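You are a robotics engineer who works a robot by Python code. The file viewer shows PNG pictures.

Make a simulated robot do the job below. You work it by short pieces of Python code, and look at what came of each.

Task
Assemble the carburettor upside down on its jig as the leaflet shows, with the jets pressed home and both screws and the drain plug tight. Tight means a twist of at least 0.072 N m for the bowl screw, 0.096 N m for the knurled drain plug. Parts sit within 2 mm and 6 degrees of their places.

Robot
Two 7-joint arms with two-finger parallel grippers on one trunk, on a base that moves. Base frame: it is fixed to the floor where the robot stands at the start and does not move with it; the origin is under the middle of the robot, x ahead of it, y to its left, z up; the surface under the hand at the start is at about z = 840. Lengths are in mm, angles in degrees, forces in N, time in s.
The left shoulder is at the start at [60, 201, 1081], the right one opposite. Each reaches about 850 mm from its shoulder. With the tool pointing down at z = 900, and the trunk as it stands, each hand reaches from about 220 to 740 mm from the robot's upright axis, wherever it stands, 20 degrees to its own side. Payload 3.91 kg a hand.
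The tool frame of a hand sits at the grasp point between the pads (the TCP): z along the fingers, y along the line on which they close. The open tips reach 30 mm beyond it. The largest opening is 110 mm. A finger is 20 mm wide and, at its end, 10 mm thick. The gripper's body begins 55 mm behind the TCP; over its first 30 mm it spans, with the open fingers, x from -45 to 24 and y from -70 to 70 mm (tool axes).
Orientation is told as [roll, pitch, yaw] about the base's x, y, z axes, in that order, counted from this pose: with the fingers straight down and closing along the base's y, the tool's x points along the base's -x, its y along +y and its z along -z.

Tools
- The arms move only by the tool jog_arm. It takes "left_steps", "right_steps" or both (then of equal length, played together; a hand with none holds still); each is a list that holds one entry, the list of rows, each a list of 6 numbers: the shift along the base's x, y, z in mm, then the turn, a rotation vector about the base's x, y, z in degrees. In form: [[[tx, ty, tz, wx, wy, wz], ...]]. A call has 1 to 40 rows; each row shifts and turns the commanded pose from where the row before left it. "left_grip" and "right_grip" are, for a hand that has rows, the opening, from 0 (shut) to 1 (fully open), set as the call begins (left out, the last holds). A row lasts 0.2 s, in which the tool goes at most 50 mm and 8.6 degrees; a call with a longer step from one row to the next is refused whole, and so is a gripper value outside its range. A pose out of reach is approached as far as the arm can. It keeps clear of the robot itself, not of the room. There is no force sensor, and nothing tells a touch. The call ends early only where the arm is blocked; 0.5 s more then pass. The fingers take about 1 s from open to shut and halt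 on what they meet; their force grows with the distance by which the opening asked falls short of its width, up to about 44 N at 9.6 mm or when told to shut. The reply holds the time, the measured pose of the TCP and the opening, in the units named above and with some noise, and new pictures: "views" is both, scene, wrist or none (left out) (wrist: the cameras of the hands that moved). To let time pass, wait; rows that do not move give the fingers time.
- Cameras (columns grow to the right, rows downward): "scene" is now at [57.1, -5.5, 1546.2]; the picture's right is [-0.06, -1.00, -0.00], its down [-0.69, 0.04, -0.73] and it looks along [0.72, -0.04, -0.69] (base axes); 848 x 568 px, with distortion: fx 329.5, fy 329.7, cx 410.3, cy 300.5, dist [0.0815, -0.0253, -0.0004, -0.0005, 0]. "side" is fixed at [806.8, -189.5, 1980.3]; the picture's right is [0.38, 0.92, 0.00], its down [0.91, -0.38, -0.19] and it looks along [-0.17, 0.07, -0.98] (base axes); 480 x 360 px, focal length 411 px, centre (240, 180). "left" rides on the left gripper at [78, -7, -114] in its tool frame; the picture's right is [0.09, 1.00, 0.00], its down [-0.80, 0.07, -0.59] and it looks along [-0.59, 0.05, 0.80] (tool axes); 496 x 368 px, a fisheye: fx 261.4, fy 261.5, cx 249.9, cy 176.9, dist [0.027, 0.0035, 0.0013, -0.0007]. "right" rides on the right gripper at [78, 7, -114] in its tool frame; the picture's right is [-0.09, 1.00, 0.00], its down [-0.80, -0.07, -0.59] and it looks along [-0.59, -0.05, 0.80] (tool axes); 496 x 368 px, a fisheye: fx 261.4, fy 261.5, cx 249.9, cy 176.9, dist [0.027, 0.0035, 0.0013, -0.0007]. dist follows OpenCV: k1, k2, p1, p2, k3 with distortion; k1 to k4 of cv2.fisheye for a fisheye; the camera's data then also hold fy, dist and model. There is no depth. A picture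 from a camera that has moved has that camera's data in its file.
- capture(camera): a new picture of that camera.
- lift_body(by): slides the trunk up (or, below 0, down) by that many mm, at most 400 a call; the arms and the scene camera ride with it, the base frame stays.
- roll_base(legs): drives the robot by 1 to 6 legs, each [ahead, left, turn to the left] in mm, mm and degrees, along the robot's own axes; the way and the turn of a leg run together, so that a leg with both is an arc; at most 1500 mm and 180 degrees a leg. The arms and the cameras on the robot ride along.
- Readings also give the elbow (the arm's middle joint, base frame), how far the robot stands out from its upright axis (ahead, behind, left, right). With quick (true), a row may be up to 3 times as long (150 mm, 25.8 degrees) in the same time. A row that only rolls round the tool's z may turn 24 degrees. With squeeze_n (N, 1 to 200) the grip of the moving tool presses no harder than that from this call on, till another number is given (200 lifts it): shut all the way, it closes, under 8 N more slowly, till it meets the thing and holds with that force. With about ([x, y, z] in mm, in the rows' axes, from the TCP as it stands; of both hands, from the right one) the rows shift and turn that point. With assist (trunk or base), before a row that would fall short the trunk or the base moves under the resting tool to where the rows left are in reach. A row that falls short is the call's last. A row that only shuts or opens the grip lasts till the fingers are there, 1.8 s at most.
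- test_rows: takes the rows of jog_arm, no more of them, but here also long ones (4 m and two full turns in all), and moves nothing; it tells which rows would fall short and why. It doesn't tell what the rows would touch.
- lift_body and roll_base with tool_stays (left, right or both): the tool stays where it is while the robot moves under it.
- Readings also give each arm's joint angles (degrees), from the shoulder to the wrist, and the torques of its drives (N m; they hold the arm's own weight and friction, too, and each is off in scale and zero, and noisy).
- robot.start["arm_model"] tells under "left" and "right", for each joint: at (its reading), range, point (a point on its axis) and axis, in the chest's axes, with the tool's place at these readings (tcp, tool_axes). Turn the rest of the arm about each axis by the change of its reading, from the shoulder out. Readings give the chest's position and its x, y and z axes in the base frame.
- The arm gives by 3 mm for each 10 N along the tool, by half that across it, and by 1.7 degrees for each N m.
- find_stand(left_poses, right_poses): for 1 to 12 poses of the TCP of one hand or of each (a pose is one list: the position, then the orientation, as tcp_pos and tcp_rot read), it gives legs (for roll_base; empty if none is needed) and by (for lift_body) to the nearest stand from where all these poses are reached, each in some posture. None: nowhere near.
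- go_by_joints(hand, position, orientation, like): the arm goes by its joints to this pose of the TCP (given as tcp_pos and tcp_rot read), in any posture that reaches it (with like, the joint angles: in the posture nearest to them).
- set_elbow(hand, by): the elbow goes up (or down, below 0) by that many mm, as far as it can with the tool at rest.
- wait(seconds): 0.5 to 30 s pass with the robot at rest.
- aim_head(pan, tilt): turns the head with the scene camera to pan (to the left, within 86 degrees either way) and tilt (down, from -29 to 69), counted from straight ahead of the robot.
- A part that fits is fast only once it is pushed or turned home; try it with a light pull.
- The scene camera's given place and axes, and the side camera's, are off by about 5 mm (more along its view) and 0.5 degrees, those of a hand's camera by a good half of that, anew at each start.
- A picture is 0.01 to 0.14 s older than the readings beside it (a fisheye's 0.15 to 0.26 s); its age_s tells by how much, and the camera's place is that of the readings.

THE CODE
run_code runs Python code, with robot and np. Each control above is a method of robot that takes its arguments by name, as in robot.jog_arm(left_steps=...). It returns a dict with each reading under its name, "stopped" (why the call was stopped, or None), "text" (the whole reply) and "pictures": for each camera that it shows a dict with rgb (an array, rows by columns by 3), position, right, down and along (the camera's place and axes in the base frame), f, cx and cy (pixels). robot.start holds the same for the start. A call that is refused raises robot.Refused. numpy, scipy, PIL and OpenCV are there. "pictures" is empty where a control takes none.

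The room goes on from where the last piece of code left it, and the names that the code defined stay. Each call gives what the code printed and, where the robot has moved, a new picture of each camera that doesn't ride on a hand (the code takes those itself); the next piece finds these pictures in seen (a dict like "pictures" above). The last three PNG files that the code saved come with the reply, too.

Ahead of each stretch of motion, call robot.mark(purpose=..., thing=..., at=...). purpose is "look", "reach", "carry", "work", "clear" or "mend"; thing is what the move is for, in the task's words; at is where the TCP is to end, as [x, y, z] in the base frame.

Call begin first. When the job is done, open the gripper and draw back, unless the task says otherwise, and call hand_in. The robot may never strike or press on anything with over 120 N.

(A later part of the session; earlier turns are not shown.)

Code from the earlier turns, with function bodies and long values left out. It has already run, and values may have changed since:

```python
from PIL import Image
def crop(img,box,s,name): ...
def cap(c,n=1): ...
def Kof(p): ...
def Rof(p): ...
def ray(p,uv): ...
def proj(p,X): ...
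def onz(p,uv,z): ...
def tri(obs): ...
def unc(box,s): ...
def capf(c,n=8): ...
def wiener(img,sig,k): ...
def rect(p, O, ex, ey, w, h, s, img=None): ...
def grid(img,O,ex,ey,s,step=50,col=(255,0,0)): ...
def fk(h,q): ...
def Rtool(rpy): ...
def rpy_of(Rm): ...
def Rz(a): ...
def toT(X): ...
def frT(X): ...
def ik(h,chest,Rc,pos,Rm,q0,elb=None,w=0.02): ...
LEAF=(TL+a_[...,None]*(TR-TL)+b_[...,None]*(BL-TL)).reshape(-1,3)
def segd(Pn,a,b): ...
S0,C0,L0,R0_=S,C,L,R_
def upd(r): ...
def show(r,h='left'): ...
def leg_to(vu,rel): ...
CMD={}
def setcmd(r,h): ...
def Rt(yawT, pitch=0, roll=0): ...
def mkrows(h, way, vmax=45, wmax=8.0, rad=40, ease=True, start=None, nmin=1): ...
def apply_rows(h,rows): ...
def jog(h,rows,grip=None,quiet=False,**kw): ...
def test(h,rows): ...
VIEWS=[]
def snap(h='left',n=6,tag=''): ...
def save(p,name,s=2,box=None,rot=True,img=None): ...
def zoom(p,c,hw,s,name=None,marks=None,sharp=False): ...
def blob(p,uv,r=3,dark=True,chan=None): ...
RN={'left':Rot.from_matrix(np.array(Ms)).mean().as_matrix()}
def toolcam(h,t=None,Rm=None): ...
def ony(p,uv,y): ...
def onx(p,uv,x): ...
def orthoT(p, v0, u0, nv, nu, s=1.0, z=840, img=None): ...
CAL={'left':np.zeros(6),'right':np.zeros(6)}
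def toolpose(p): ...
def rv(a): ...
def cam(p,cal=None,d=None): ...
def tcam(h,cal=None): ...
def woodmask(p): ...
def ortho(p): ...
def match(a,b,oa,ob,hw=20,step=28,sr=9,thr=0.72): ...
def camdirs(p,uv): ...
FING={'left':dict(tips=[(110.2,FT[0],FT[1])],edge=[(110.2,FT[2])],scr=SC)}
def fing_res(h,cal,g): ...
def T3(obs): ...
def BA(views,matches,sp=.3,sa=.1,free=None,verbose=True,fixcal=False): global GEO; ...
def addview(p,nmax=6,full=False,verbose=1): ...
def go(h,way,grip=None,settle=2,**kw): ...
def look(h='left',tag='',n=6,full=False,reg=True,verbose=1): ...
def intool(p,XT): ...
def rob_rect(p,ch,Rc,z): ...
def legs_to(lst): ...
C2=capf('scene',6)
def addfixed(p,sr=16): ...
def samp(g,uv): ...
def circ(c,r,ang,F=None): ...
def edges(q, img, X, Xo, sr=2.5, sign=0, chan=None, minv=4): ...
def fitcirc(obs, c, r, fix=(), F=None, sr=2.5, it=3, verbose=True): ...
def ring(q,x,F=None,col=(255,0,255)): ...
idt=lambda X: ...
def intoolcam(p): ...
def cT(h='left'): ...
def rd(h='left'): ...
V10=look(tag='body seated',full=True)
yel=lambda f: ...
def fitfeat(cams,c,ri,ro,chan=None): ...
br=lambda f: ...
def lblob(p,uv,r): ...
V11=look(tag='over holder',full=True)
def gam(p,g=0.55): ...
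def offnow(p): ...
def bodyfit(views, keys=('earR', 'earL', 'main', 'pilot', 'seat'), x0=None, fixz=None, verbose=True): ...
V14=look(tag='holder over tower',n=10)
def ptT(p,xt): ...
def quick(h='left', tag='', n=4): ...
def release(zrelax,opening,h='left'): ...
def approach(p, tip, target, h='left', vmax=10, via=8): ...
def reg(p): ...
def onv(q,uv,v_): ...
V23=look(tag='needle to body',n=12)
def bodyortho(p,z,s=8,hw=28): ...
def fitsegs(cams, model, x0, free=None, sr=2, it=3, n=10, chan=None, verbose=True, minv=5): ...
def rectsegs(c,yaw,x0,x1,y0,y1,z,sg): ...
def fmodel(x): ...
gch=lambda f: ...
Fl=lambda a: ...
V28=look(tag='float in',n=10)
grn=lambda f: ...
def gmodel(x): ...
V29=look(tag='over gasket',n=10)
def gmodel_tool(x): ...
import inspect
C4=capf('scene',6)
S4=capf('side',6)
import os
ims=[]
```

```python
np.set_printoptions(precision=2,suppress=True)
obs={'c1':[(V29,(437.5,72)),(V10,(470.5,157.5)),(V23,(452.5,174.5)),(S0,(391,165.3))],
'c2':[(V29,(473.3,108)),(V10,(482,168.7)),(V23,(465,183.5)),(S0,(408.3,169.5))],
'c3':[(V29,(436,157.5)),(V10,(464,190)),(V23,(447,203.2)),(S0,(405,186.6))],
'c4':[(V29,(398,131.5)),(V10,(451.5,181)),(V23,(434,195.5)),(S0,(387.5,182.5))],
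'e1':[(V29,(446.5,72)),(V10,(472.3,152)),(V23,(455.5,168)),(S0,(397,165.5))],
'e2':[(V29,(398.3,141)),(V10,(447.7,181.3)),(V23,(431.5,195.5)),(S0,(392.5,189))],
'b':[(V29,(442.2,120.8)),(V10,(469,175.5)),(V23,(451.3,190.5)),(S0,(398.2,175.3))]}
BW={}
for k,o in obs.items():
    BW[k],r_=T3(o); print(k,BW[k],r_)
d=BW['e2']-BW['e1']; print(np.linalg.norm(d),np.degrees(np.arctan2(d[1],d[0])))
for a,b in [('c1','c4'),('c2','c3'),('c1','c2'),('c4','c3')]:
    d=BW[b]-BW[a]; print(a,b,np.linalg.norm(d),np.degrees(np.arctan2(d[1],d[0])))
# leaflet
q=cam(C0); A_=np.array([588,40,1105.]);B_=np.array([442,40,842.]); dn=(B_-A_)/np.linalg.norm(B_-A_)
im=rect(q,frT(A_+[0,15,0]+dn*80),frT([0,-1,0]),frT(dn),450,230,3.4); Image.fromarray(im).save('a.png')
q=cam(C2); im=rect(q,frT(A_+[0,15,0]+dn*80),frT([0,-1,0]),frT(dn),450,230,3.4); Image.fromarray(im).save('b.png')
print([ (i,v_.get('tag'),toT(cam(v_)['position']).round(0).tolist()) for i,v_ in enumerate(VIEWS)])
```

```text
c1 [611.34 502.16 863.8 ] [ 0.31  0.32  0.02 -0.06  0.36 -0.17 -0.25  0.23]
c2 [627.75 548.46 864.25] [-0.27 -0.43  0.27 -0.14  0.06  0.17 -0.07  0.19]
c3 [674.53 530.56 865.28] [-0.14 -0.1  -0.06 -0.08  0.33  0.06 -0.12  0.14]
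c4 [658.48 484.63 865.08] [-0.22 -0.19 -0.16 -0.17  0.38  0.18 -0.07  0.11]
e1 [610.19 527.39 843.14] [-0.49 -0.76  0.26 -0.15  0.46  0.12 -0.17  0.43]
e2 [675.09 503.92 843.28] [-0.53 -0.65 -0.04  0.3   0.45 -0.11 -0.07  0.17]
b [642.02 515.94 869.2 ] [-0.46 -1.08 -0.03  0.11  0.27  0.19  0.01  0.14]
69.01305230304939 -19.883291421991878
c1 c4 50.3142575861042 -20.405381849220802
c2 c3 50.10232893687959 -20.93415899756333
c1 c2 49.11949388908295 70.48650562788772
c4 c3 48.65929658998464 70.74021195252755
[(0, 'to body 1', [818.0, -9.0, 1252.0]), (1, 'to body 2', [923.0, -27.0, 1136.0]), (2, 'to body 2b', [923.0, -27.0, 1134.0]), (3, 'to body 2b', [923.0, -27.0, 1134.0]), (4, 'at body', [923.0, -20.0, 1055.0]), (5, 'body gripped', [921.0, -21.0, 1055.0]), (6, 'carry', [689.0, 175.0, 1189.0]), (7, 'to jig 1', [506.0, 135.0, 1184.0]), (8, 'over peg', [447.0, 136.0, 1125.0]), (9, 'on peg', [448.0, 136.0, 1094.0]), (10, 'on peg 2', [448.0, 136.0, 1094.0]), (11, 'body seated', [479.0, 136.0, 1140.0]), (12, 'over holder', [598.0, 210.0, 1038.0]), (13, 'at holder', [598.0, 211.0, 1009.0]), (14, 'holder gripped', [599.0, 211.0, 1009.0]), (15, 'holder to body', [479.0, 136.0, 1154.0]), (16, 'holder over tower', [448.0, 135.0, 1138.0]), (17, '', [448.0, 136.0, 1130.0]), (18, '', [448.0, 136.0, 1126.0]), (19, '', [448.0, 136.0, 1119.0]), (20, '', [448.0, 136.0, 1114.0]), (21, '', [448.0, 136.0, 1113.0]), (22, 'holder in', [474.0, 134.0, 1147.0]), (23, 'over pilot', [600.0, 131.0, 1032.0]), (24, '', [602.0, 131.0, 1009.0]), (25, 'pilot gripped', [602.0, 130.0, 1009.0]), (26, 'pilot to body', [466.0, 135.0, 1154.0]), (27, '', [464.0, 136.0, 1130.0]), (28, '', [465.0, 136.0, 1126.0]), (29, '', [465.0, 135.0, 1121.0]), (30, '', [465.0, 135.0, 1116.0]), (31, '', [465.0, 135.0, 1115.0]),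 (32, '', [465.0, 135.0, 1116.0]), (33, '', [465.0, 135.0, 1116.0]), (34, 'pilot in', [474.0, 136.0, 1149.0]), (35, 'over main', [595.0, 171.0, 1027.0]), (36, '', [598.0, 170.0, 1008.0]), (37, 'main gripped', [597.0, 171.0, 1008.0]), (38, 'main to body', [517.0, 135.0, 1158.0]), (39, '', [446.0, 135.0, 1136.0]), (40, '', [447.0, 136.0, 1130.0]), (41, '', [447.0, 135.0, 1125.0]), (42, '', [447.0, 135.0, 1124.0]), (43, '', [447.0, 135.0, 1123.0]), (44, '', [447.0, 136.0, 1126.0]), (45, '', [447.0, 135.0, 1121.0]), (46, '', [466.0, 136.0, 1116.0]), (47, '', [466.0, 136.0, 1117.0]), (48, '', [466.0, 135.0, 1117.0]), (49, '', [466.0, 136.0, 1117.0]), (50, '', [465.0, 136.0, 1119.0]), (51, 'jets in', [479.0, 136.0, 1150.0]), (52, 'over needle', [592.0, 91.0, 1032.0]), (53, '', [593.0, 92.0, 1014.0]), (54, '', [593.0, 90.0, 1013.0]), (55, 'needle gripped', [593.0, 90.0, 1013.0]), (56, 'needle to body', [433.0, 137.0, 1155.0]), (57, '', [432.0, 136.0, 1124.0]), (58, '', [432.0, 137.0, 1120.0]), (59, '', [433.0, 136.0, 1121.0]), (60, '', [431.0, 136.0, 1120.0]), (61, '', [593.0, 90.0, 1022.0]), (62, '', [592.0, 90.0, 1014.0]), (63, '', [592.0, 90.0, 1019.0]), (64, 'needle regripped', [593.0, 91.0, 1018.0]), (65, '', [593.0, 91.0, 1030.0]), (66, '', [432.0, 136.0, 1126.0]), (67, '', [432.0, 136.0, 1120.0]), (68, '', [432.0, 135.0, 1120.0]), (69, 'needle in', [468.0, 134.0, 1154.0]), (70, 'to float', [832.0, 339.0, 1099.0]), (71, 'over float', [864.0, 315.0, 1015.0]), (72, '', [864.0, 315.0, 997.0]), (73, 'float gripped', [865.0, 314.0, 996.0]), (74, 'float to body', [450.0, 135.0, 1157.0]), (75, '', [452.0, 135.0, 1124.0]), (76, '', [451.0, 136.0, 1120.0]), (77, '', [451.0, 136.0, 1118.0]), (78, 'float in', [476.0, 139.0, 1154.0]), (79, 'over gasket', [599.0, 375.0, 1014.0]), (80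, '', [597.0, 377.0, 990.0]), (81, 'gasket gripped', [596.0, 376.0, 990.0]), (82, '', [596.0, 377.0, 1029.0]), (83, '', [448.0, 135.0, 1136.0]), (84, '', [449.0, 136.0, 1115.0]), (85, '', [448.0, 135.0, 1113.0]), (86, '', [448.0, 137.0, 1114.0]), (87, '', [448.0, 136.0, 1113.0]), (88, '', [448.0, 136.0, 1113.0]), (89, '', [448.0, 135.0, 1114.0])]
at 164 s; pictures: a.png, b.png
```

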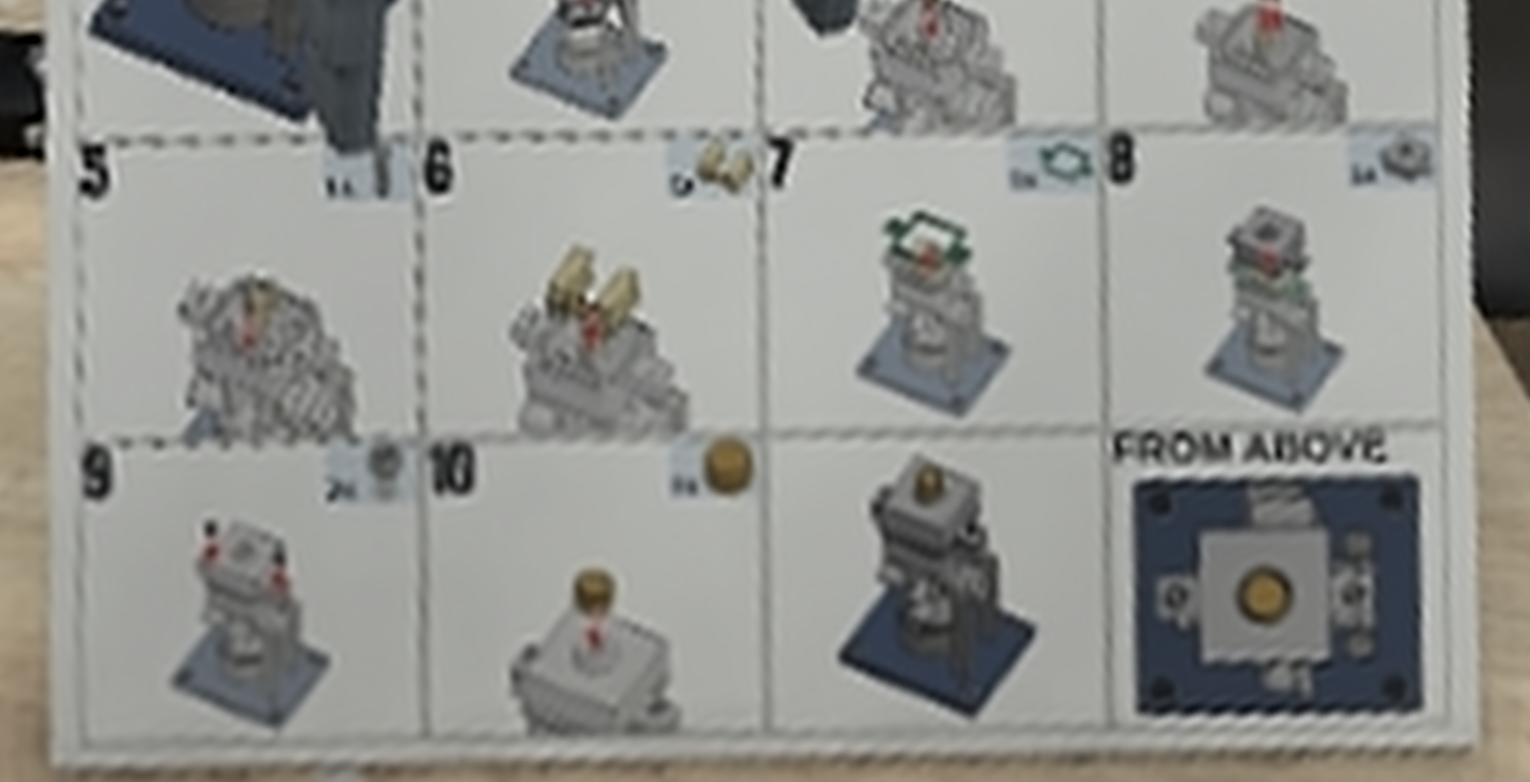

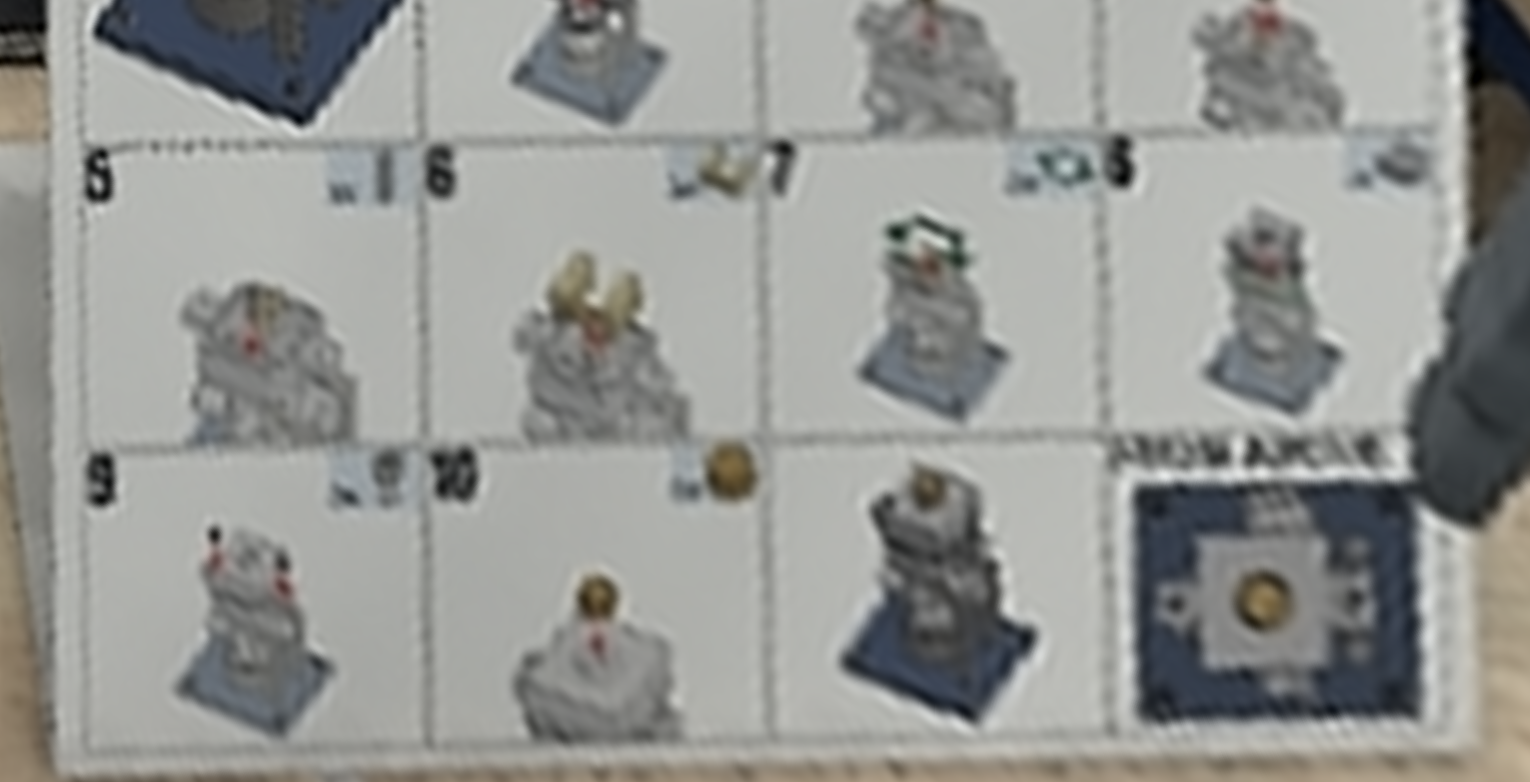

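```python
def bmodel(x):
    return rectsegs(x[:2],x[3],-x[4],x[4],-x[5],x[5],x[2],0)
cams=[cam(p) for p in (V29,VIEWS[80],V10,V23,V28)]
xb=fitsegs(cams,bmodel,[643,516.4,864.6,-20.2,25,24.5],sr=1.5)
q=cams[0]
mk=[(proj(q,frT(np.linspace(s[0],s[1],8))),(255,0,255)) for s in bmodel(xb)]
zoom(V29,(428,112),(60,60),8,'a.png',marks=mk)
rows=mkrows('left',[(frT([529,141.6,1050]),Rt(0.55)),(frT([643,516,990]),Rt(-20.2)),(frT([643,516,880]),Rt(-20.2))],rad=45)
test('left',rows)
P_=toT(CMD['left'][0]+np.cumsum(rows[:,:3],0)); print(P_.round(0))
# screwdriver views
ims=[]
for nm,p in [('V29',V29),('V10',V10),('V11',V11),('C4',C4)]:
    ims.append(orthoT(cam(p),660,290,230,80,s=4.5,z=851))
print([i.shape for i in ims])
Image.fromarray(np.hstack(ims)).save('b.png')
```

```text
fit [643.72 518.16 863.44 -19.91  25.58  25.91] n 192 medres 0.19
14 rows: every row is in reach
[[ 529.  143. 1023.]
 [ 539.  173. 1045.]
 [ 551.  214. 1038.]
 [ 563.  254. 1032.]
 [ 575.  294. 1026.]
 [ 588.  335. 1019.]
 [ 600.  375. 1013.]
 [ 612.  415. 1006.]
 [ 625.  456. 1000.]
 [ 637.  495.  989.]
 [ 643.  515.  955.]
 [ 643.  516.  912.]
 [ 643.  516.  889.]
 [ 643.  516.  880.]]
[(1035, 360, 3), (1035, 360, 3), (1035, 360, 3), (1035, 360, 3)]
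at 164 s; pictures: scene, side, a.png, b.png
```

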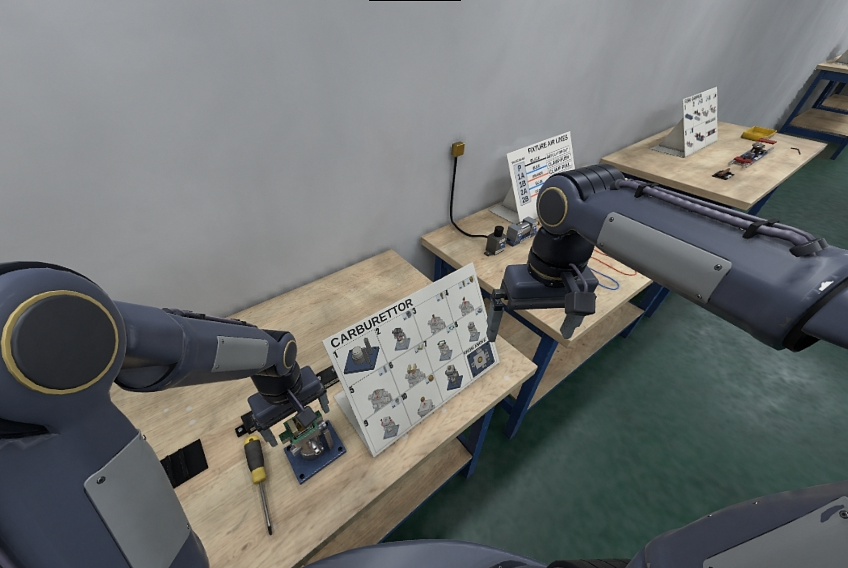

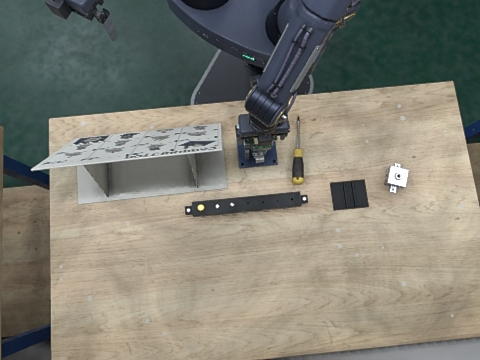

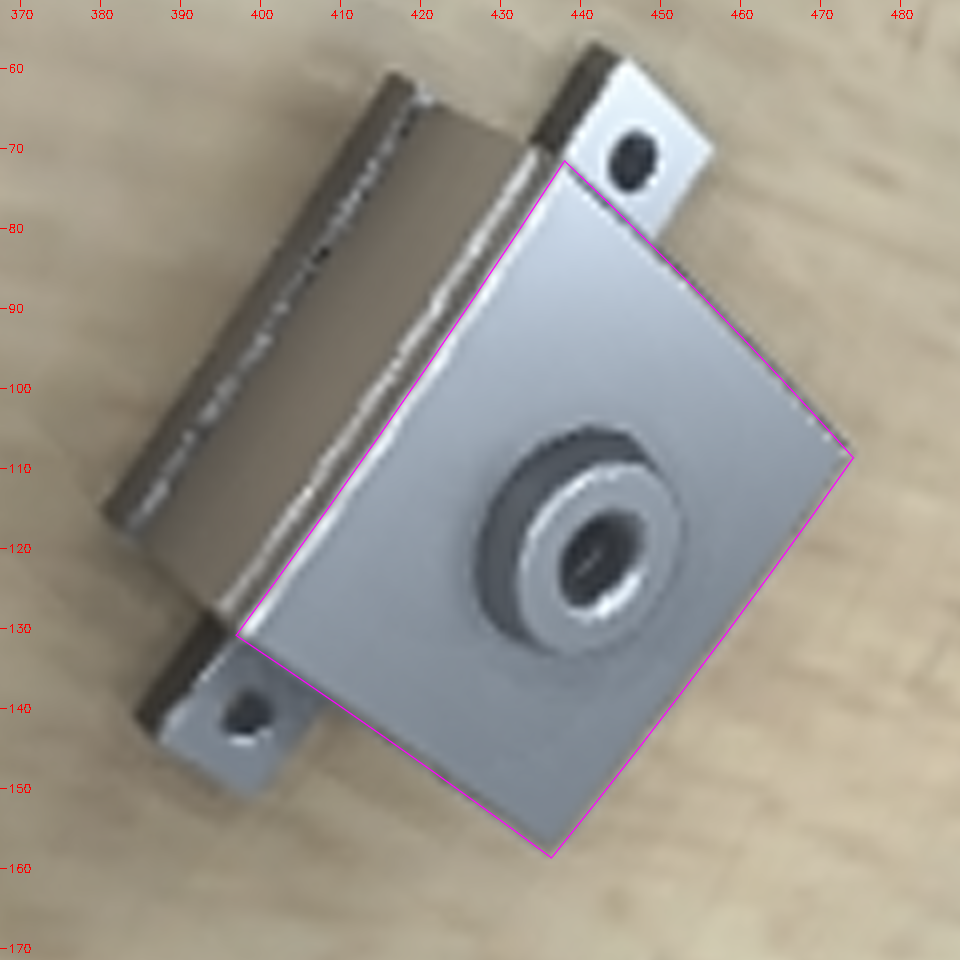

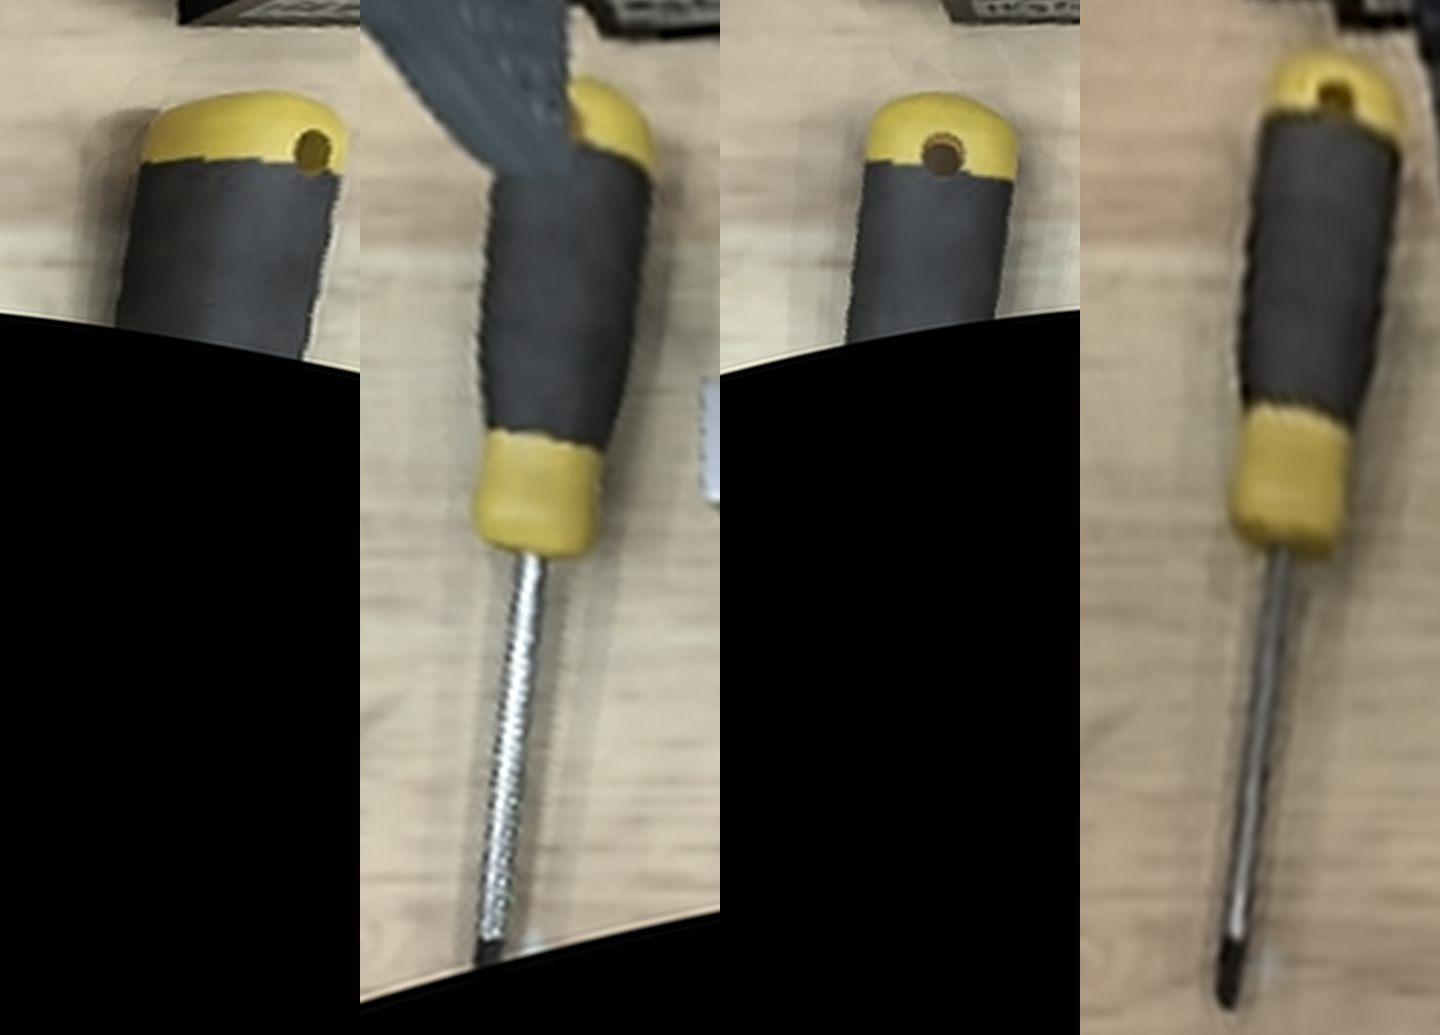

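```python
robot.mark(purpose='reach',thing='bowl',at=frT([642.7,516,880]).tolist())
r=go('left',[([529,141.6,1055],Rt(0.55)),([643,516.3,985],Rt(-20.0)),([643,516.3,925],Rt(-20.0))],rad=35,settle=2)
V30=look(tag='over bowl'); offnow(V30)
save(V30,'a.png',s=2.5)
```

```text
left t 167.6 T [644.37 514.29 926.3 ] meas-cmd [ 1.37 -2.01  1.3 ] [-0.06  0.13  0.1 ] w 96.3 q [37.3, 30.9, -30.4, 97.8, 9.6, 37.4, -55.1] elb [ 489.  409. 1378.]
matches [7, 25, 27, 26, 25, 25, 35]
  view over bowl dT [0.69 0.54 0.82] [-0.08  0.09  0.06] sd [0.11 0.1  0.12 0.04 0.04 0.02]
median res 1.00
tool T [643.   516.46 926.48] (read [642.31 515.92 925.66] ) off [-0.    0.16  1.48] rot off [-0.24  0.24 -0.03]
at 168 s; pictures: scene, side, a.png
```

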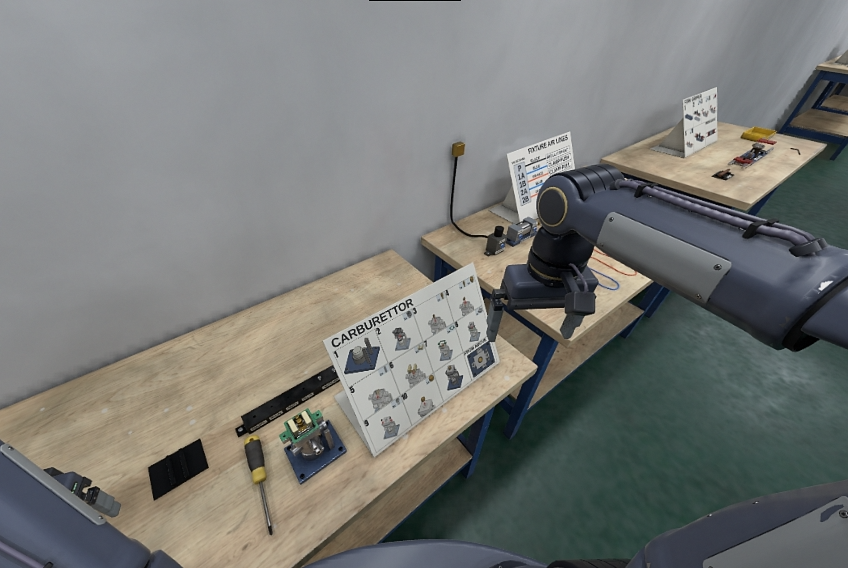

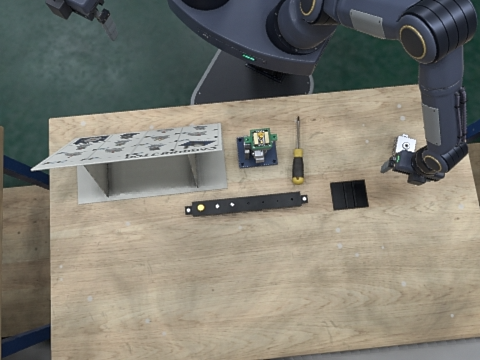

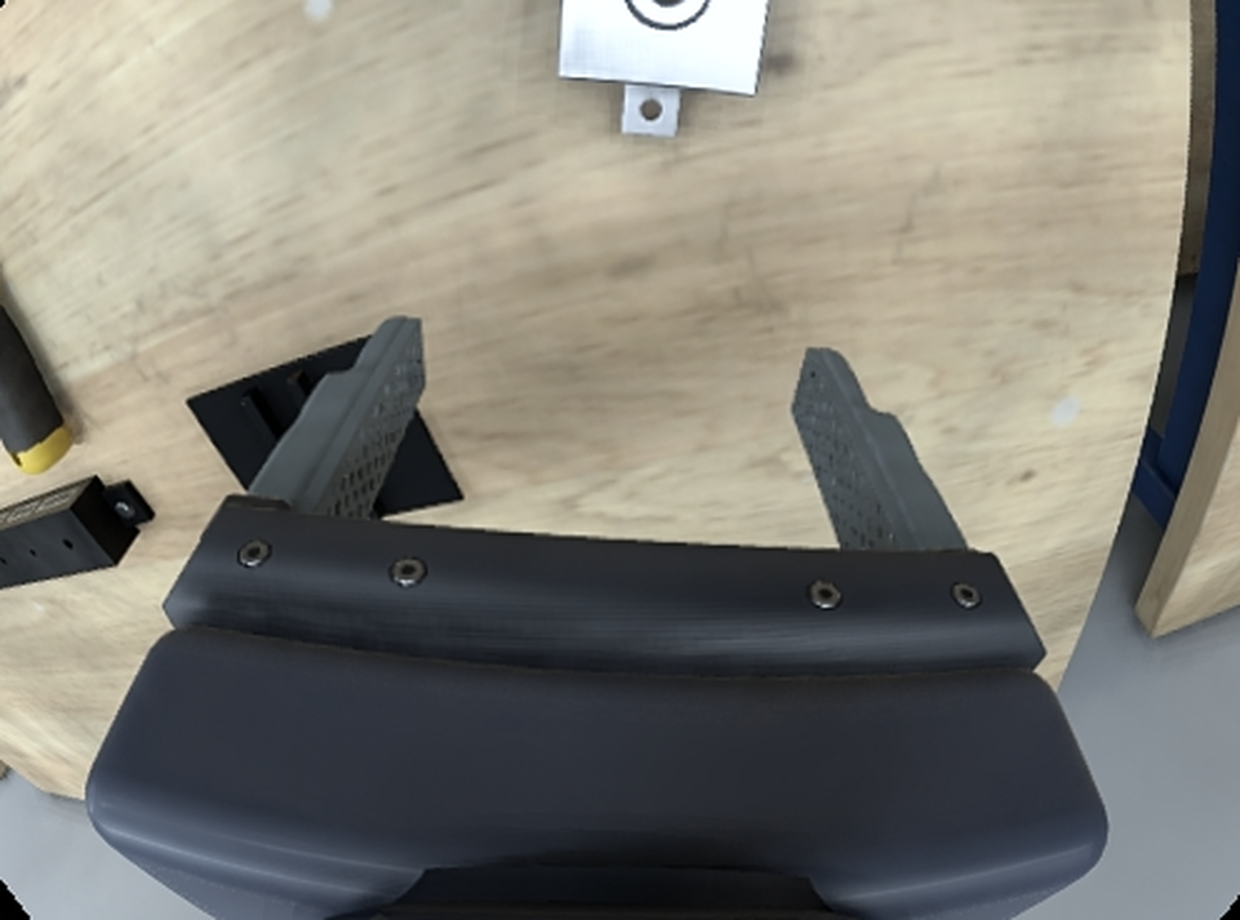

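```python
S5=capf('side',6); C5=capf('scene',6)
a_=zoom(S4,(320,170),(130,70),5.5); b_=zoom(S5,(320,170),(130,70),5.5)
Image.fromarray(np.vstack([a_,b_])).save('a.png')
V30b=snap('left',6,'over bowl b'); V30b['d']=V30['d']
print(np.abs(V30b['f32']-V30['f32']).mean())
zoom(V30b,(265,30),(60,35),10,'b.png')
q=cam(V30)
for uv in [(224,30.5),(301.5,37.5)]: print(toT(onz(q,uv,864.6)))
print(toT(onz(q,(260.2,43.8),843.2)))
```

```text
2.6794891
[574.67 520.89 864.6 ]
[591.1  567.81 864.6 ]
[592.06 540.93 843.2 ]
at 168 s; pictures: a.png, b.png
```

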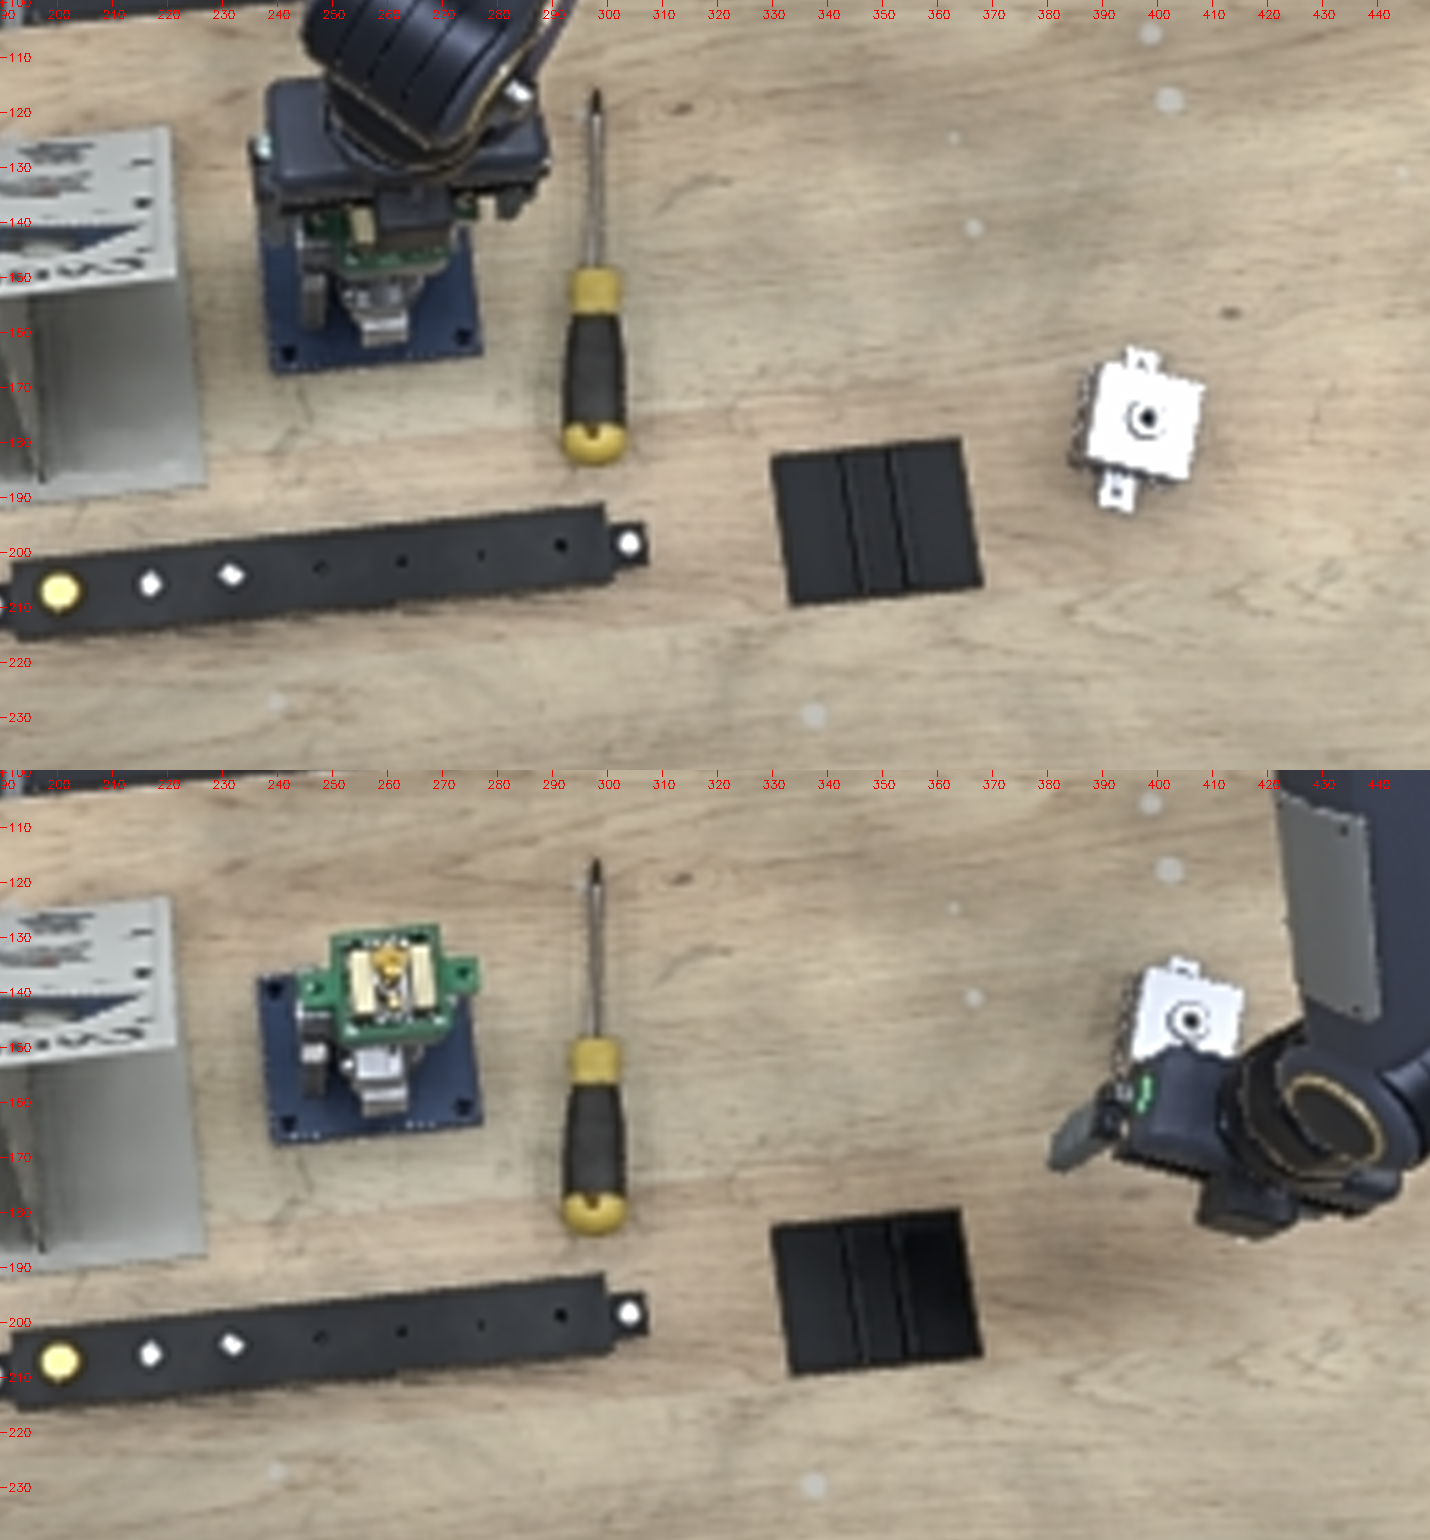

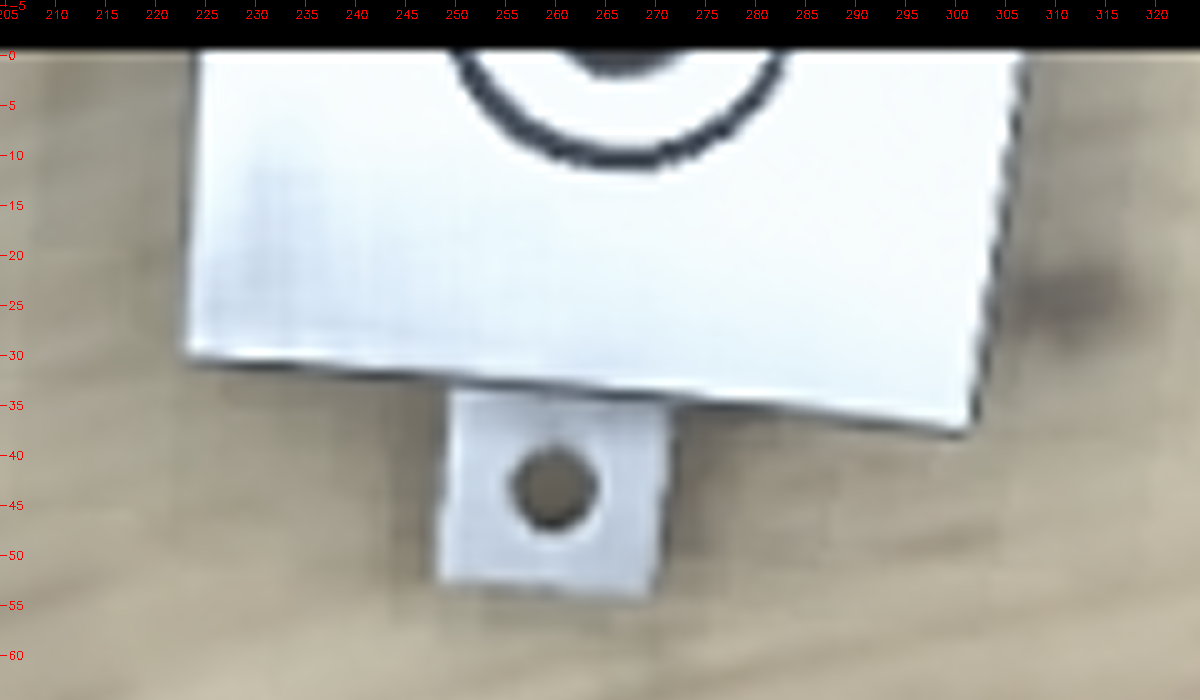

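```python
robot.mark(purpose='reach',thing='bowl',at=frT([559.3,552.5,880]).tolist())
r=go('left',[([559.4,552.4,918],Rt(-19.3)),([559.4,552.4,879.5],Rt(-19.3))],rad=20,vmax=35,grip=68,settle=2)
V31=quick(tag='at bowl'); offnow(V31)
q=cam(V31); xb=np.array([559.3,552.5,864.6,-19.3,25,25])
mk=[(proj(q,frT(np.linspace(s[0],s[1],8))),(255,0,255)) for s in bmodel(xb)]
zoom(V31,(245,140),(110,90),5,'a.png',marks=mk)
```

```text
left t 169.3 T [560.5  551.57 881.4 ] meas-cmd [ 1.1  -0.83  1.9 ] [ 0.09 -0.03  0.2 ] w 68.4 q [52.4, 30.5, -24.4, 108.7, 14.3, 24.3, -69.6] elb [ 478.  451. 1369.]
  tool T [557.95 552.05 881.88] off [-1.45 -0.35  2.38] rot off [0.12 0.07 0.24] n 65 torq [-2.5, -13.33, -0.32, -2.36, -0.01, 0.01, -0.06]
at 169 s; pictures: scene, side, a.png
```

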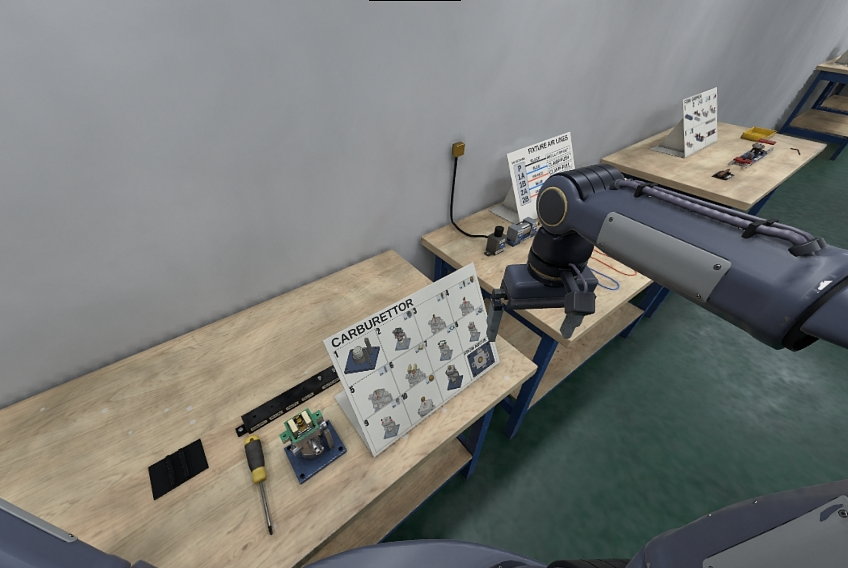

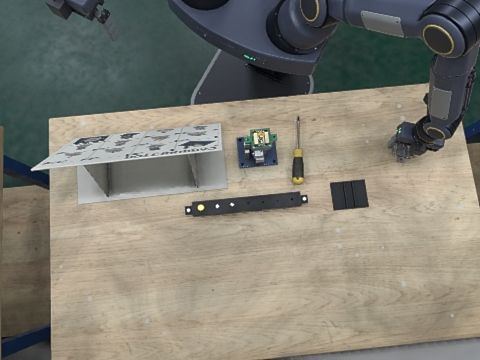

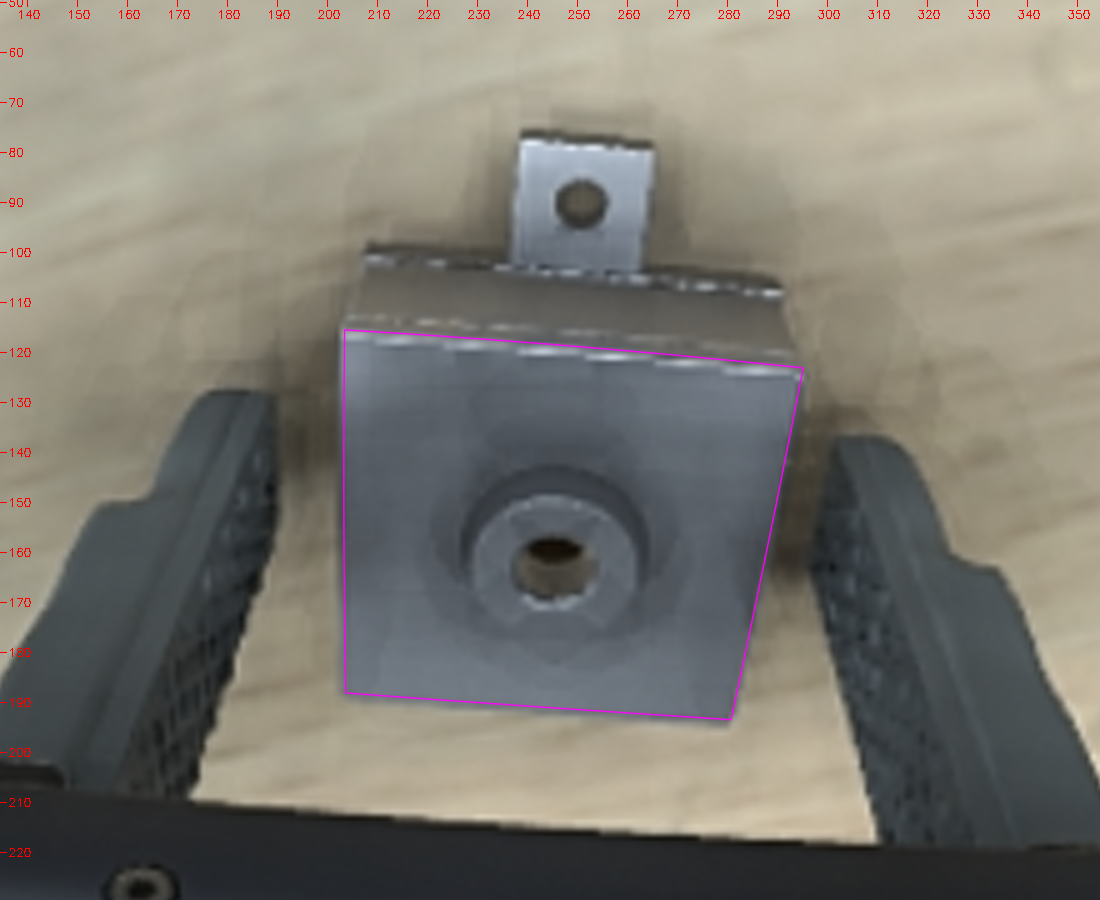

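```python
r=jog('left',np.zeros((1,6)),grip=0)
G8=quick(tag='bowl gripped')
q=cam(G8)
zoom(G8,(245,140),(90,80),6,'a.png')
xb=fitsegs([q],bmodel,[559.3,552.5,864.6,-19.3,25,25],free=[0,1,3,4,5],sr=1.5)
ce=fitcirc([(q,np.arange(0,360,10),1)],np.r_[xb[:2]-34.55*Rz(xb[3])[:2,0],843.2],2.7,fix='z')
print(intool(G8,np.r_[xb[:3]]),intool(G8,ce[:3]))
```

```text
left t 170.6 T [560.35 551.74 880.4 ] meas-cmd [ 0.95 -0.66  0.9 ] [-0.13 -0.06  0.1 ] w 50.5 q [53.0, 30.5, -23.9, 108.6, 14.6, 24.4, -70.1] elb [ 475.  455. 1372.]
  tool T [558.83 552.7  881.03] off [-0.57  0.3   1.53] rot off [-0.11  0.02  0.15] n 68 torq [-2.18, -13.45, -0.23, -2.39, 0.04, -0.06, -0.06]
fit [560.16 552.23 864.6  -19.19  25.36  25.52] n 34 medres 0.26
circle [526.97 563.86 843.2    3.09] n [36] medres 0.14
[-1.41  0.03 16.43] [33.77  0.18 37.82]
at 171 s; pictures: scene, side, a.png
```

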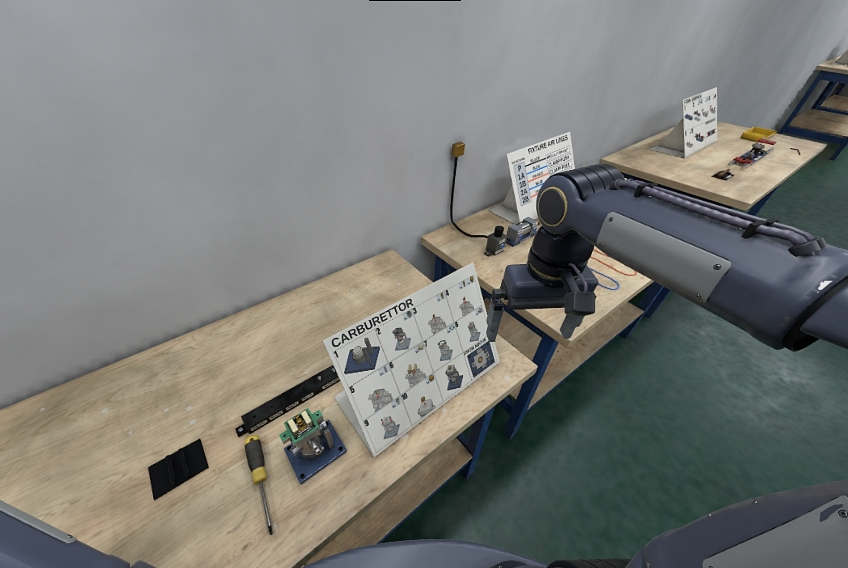

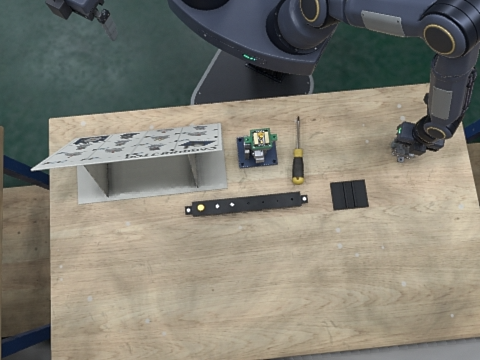

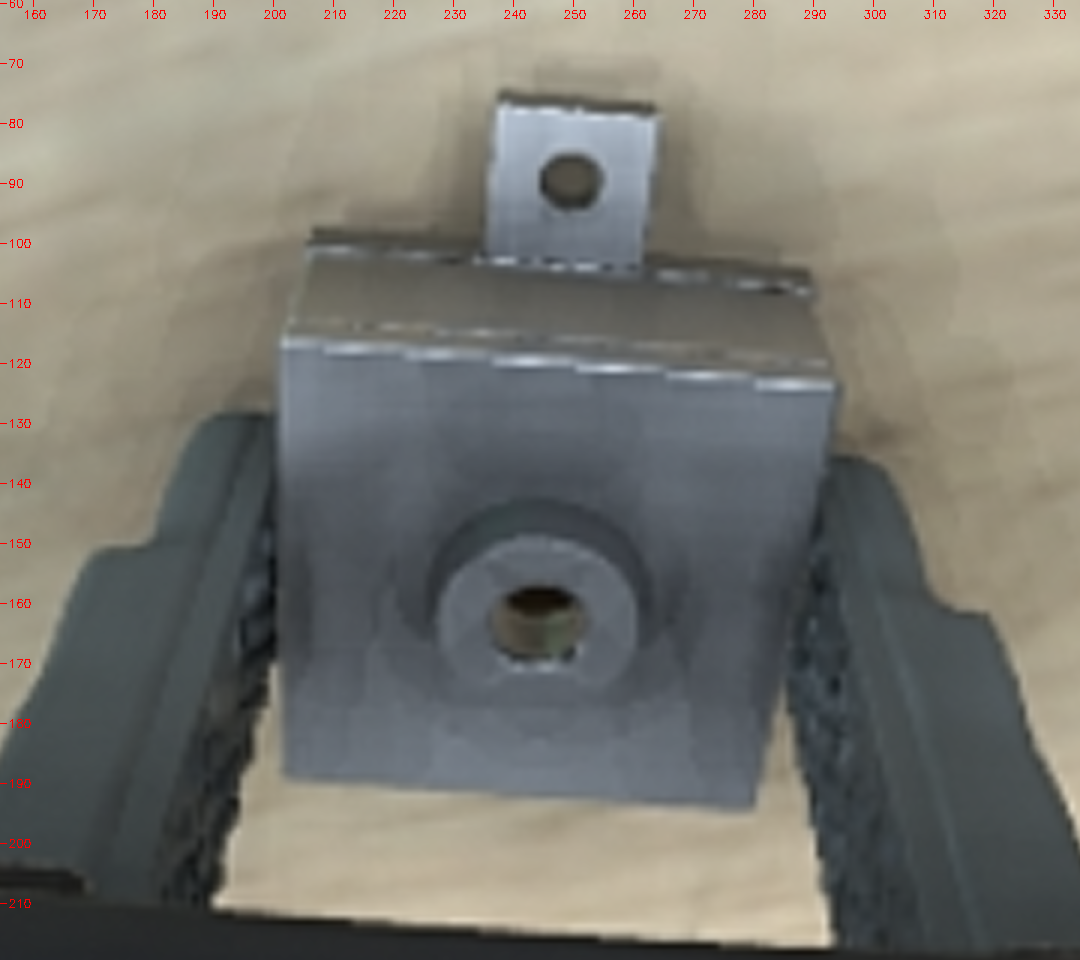

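```python
robot.mark(purpose='carry',thing='bowl',at=frT([529.3,141.8,1011]).tolist())
way=[([559.4,552.4,935],Rt(-19.3)),([535,270,1062],None),([529.5,142.2,1062],Rt(-89.6)),([529.5,142.2,1038],Rt(-89.6))]
rows=mkrows('left',[(frT(np.array(w[0],float)),w[1]) for w in way],rad=40); test('left',rows)
r=go('left',way,rad=40,settle=3)
V32=look(tag='bowl to body'); offnow(V32)
save(V32,'a.png',s=2.5)
zoom(V32,(245,120),(90,80),6,'b.png')
```

```text
13 rows: every row is in reach
left t 174.5 T [ 529.92  141.14 1038.3 ] meas-cmd [ 0.42 -1.06  0.3 ] [-0.2 -0.   0.2] w 50.5 q [-12.9, 18.2, -7.5, 118.5, -23.9, 47.9, -33.5] elb [ 398.  337. 1454.]
matches [93, 16, 19, 11, 18, 11]
  view bowl to body dT [ 1.24 -0.55  1.7 ] [-0.05  0.19 -0.07] sd [0.12 0.17 0.19 0.03 0.03 0.02]
median res 1.19
tool T [ 530.17  141.76 1040.47] (read [ 528.92  142.32 1038.77] ) off [ 0.67 -0.44  2.47] rot off [-0.25  0.18  0.08]
at 175 s; pictures: scene, side, a.png, b.png
```

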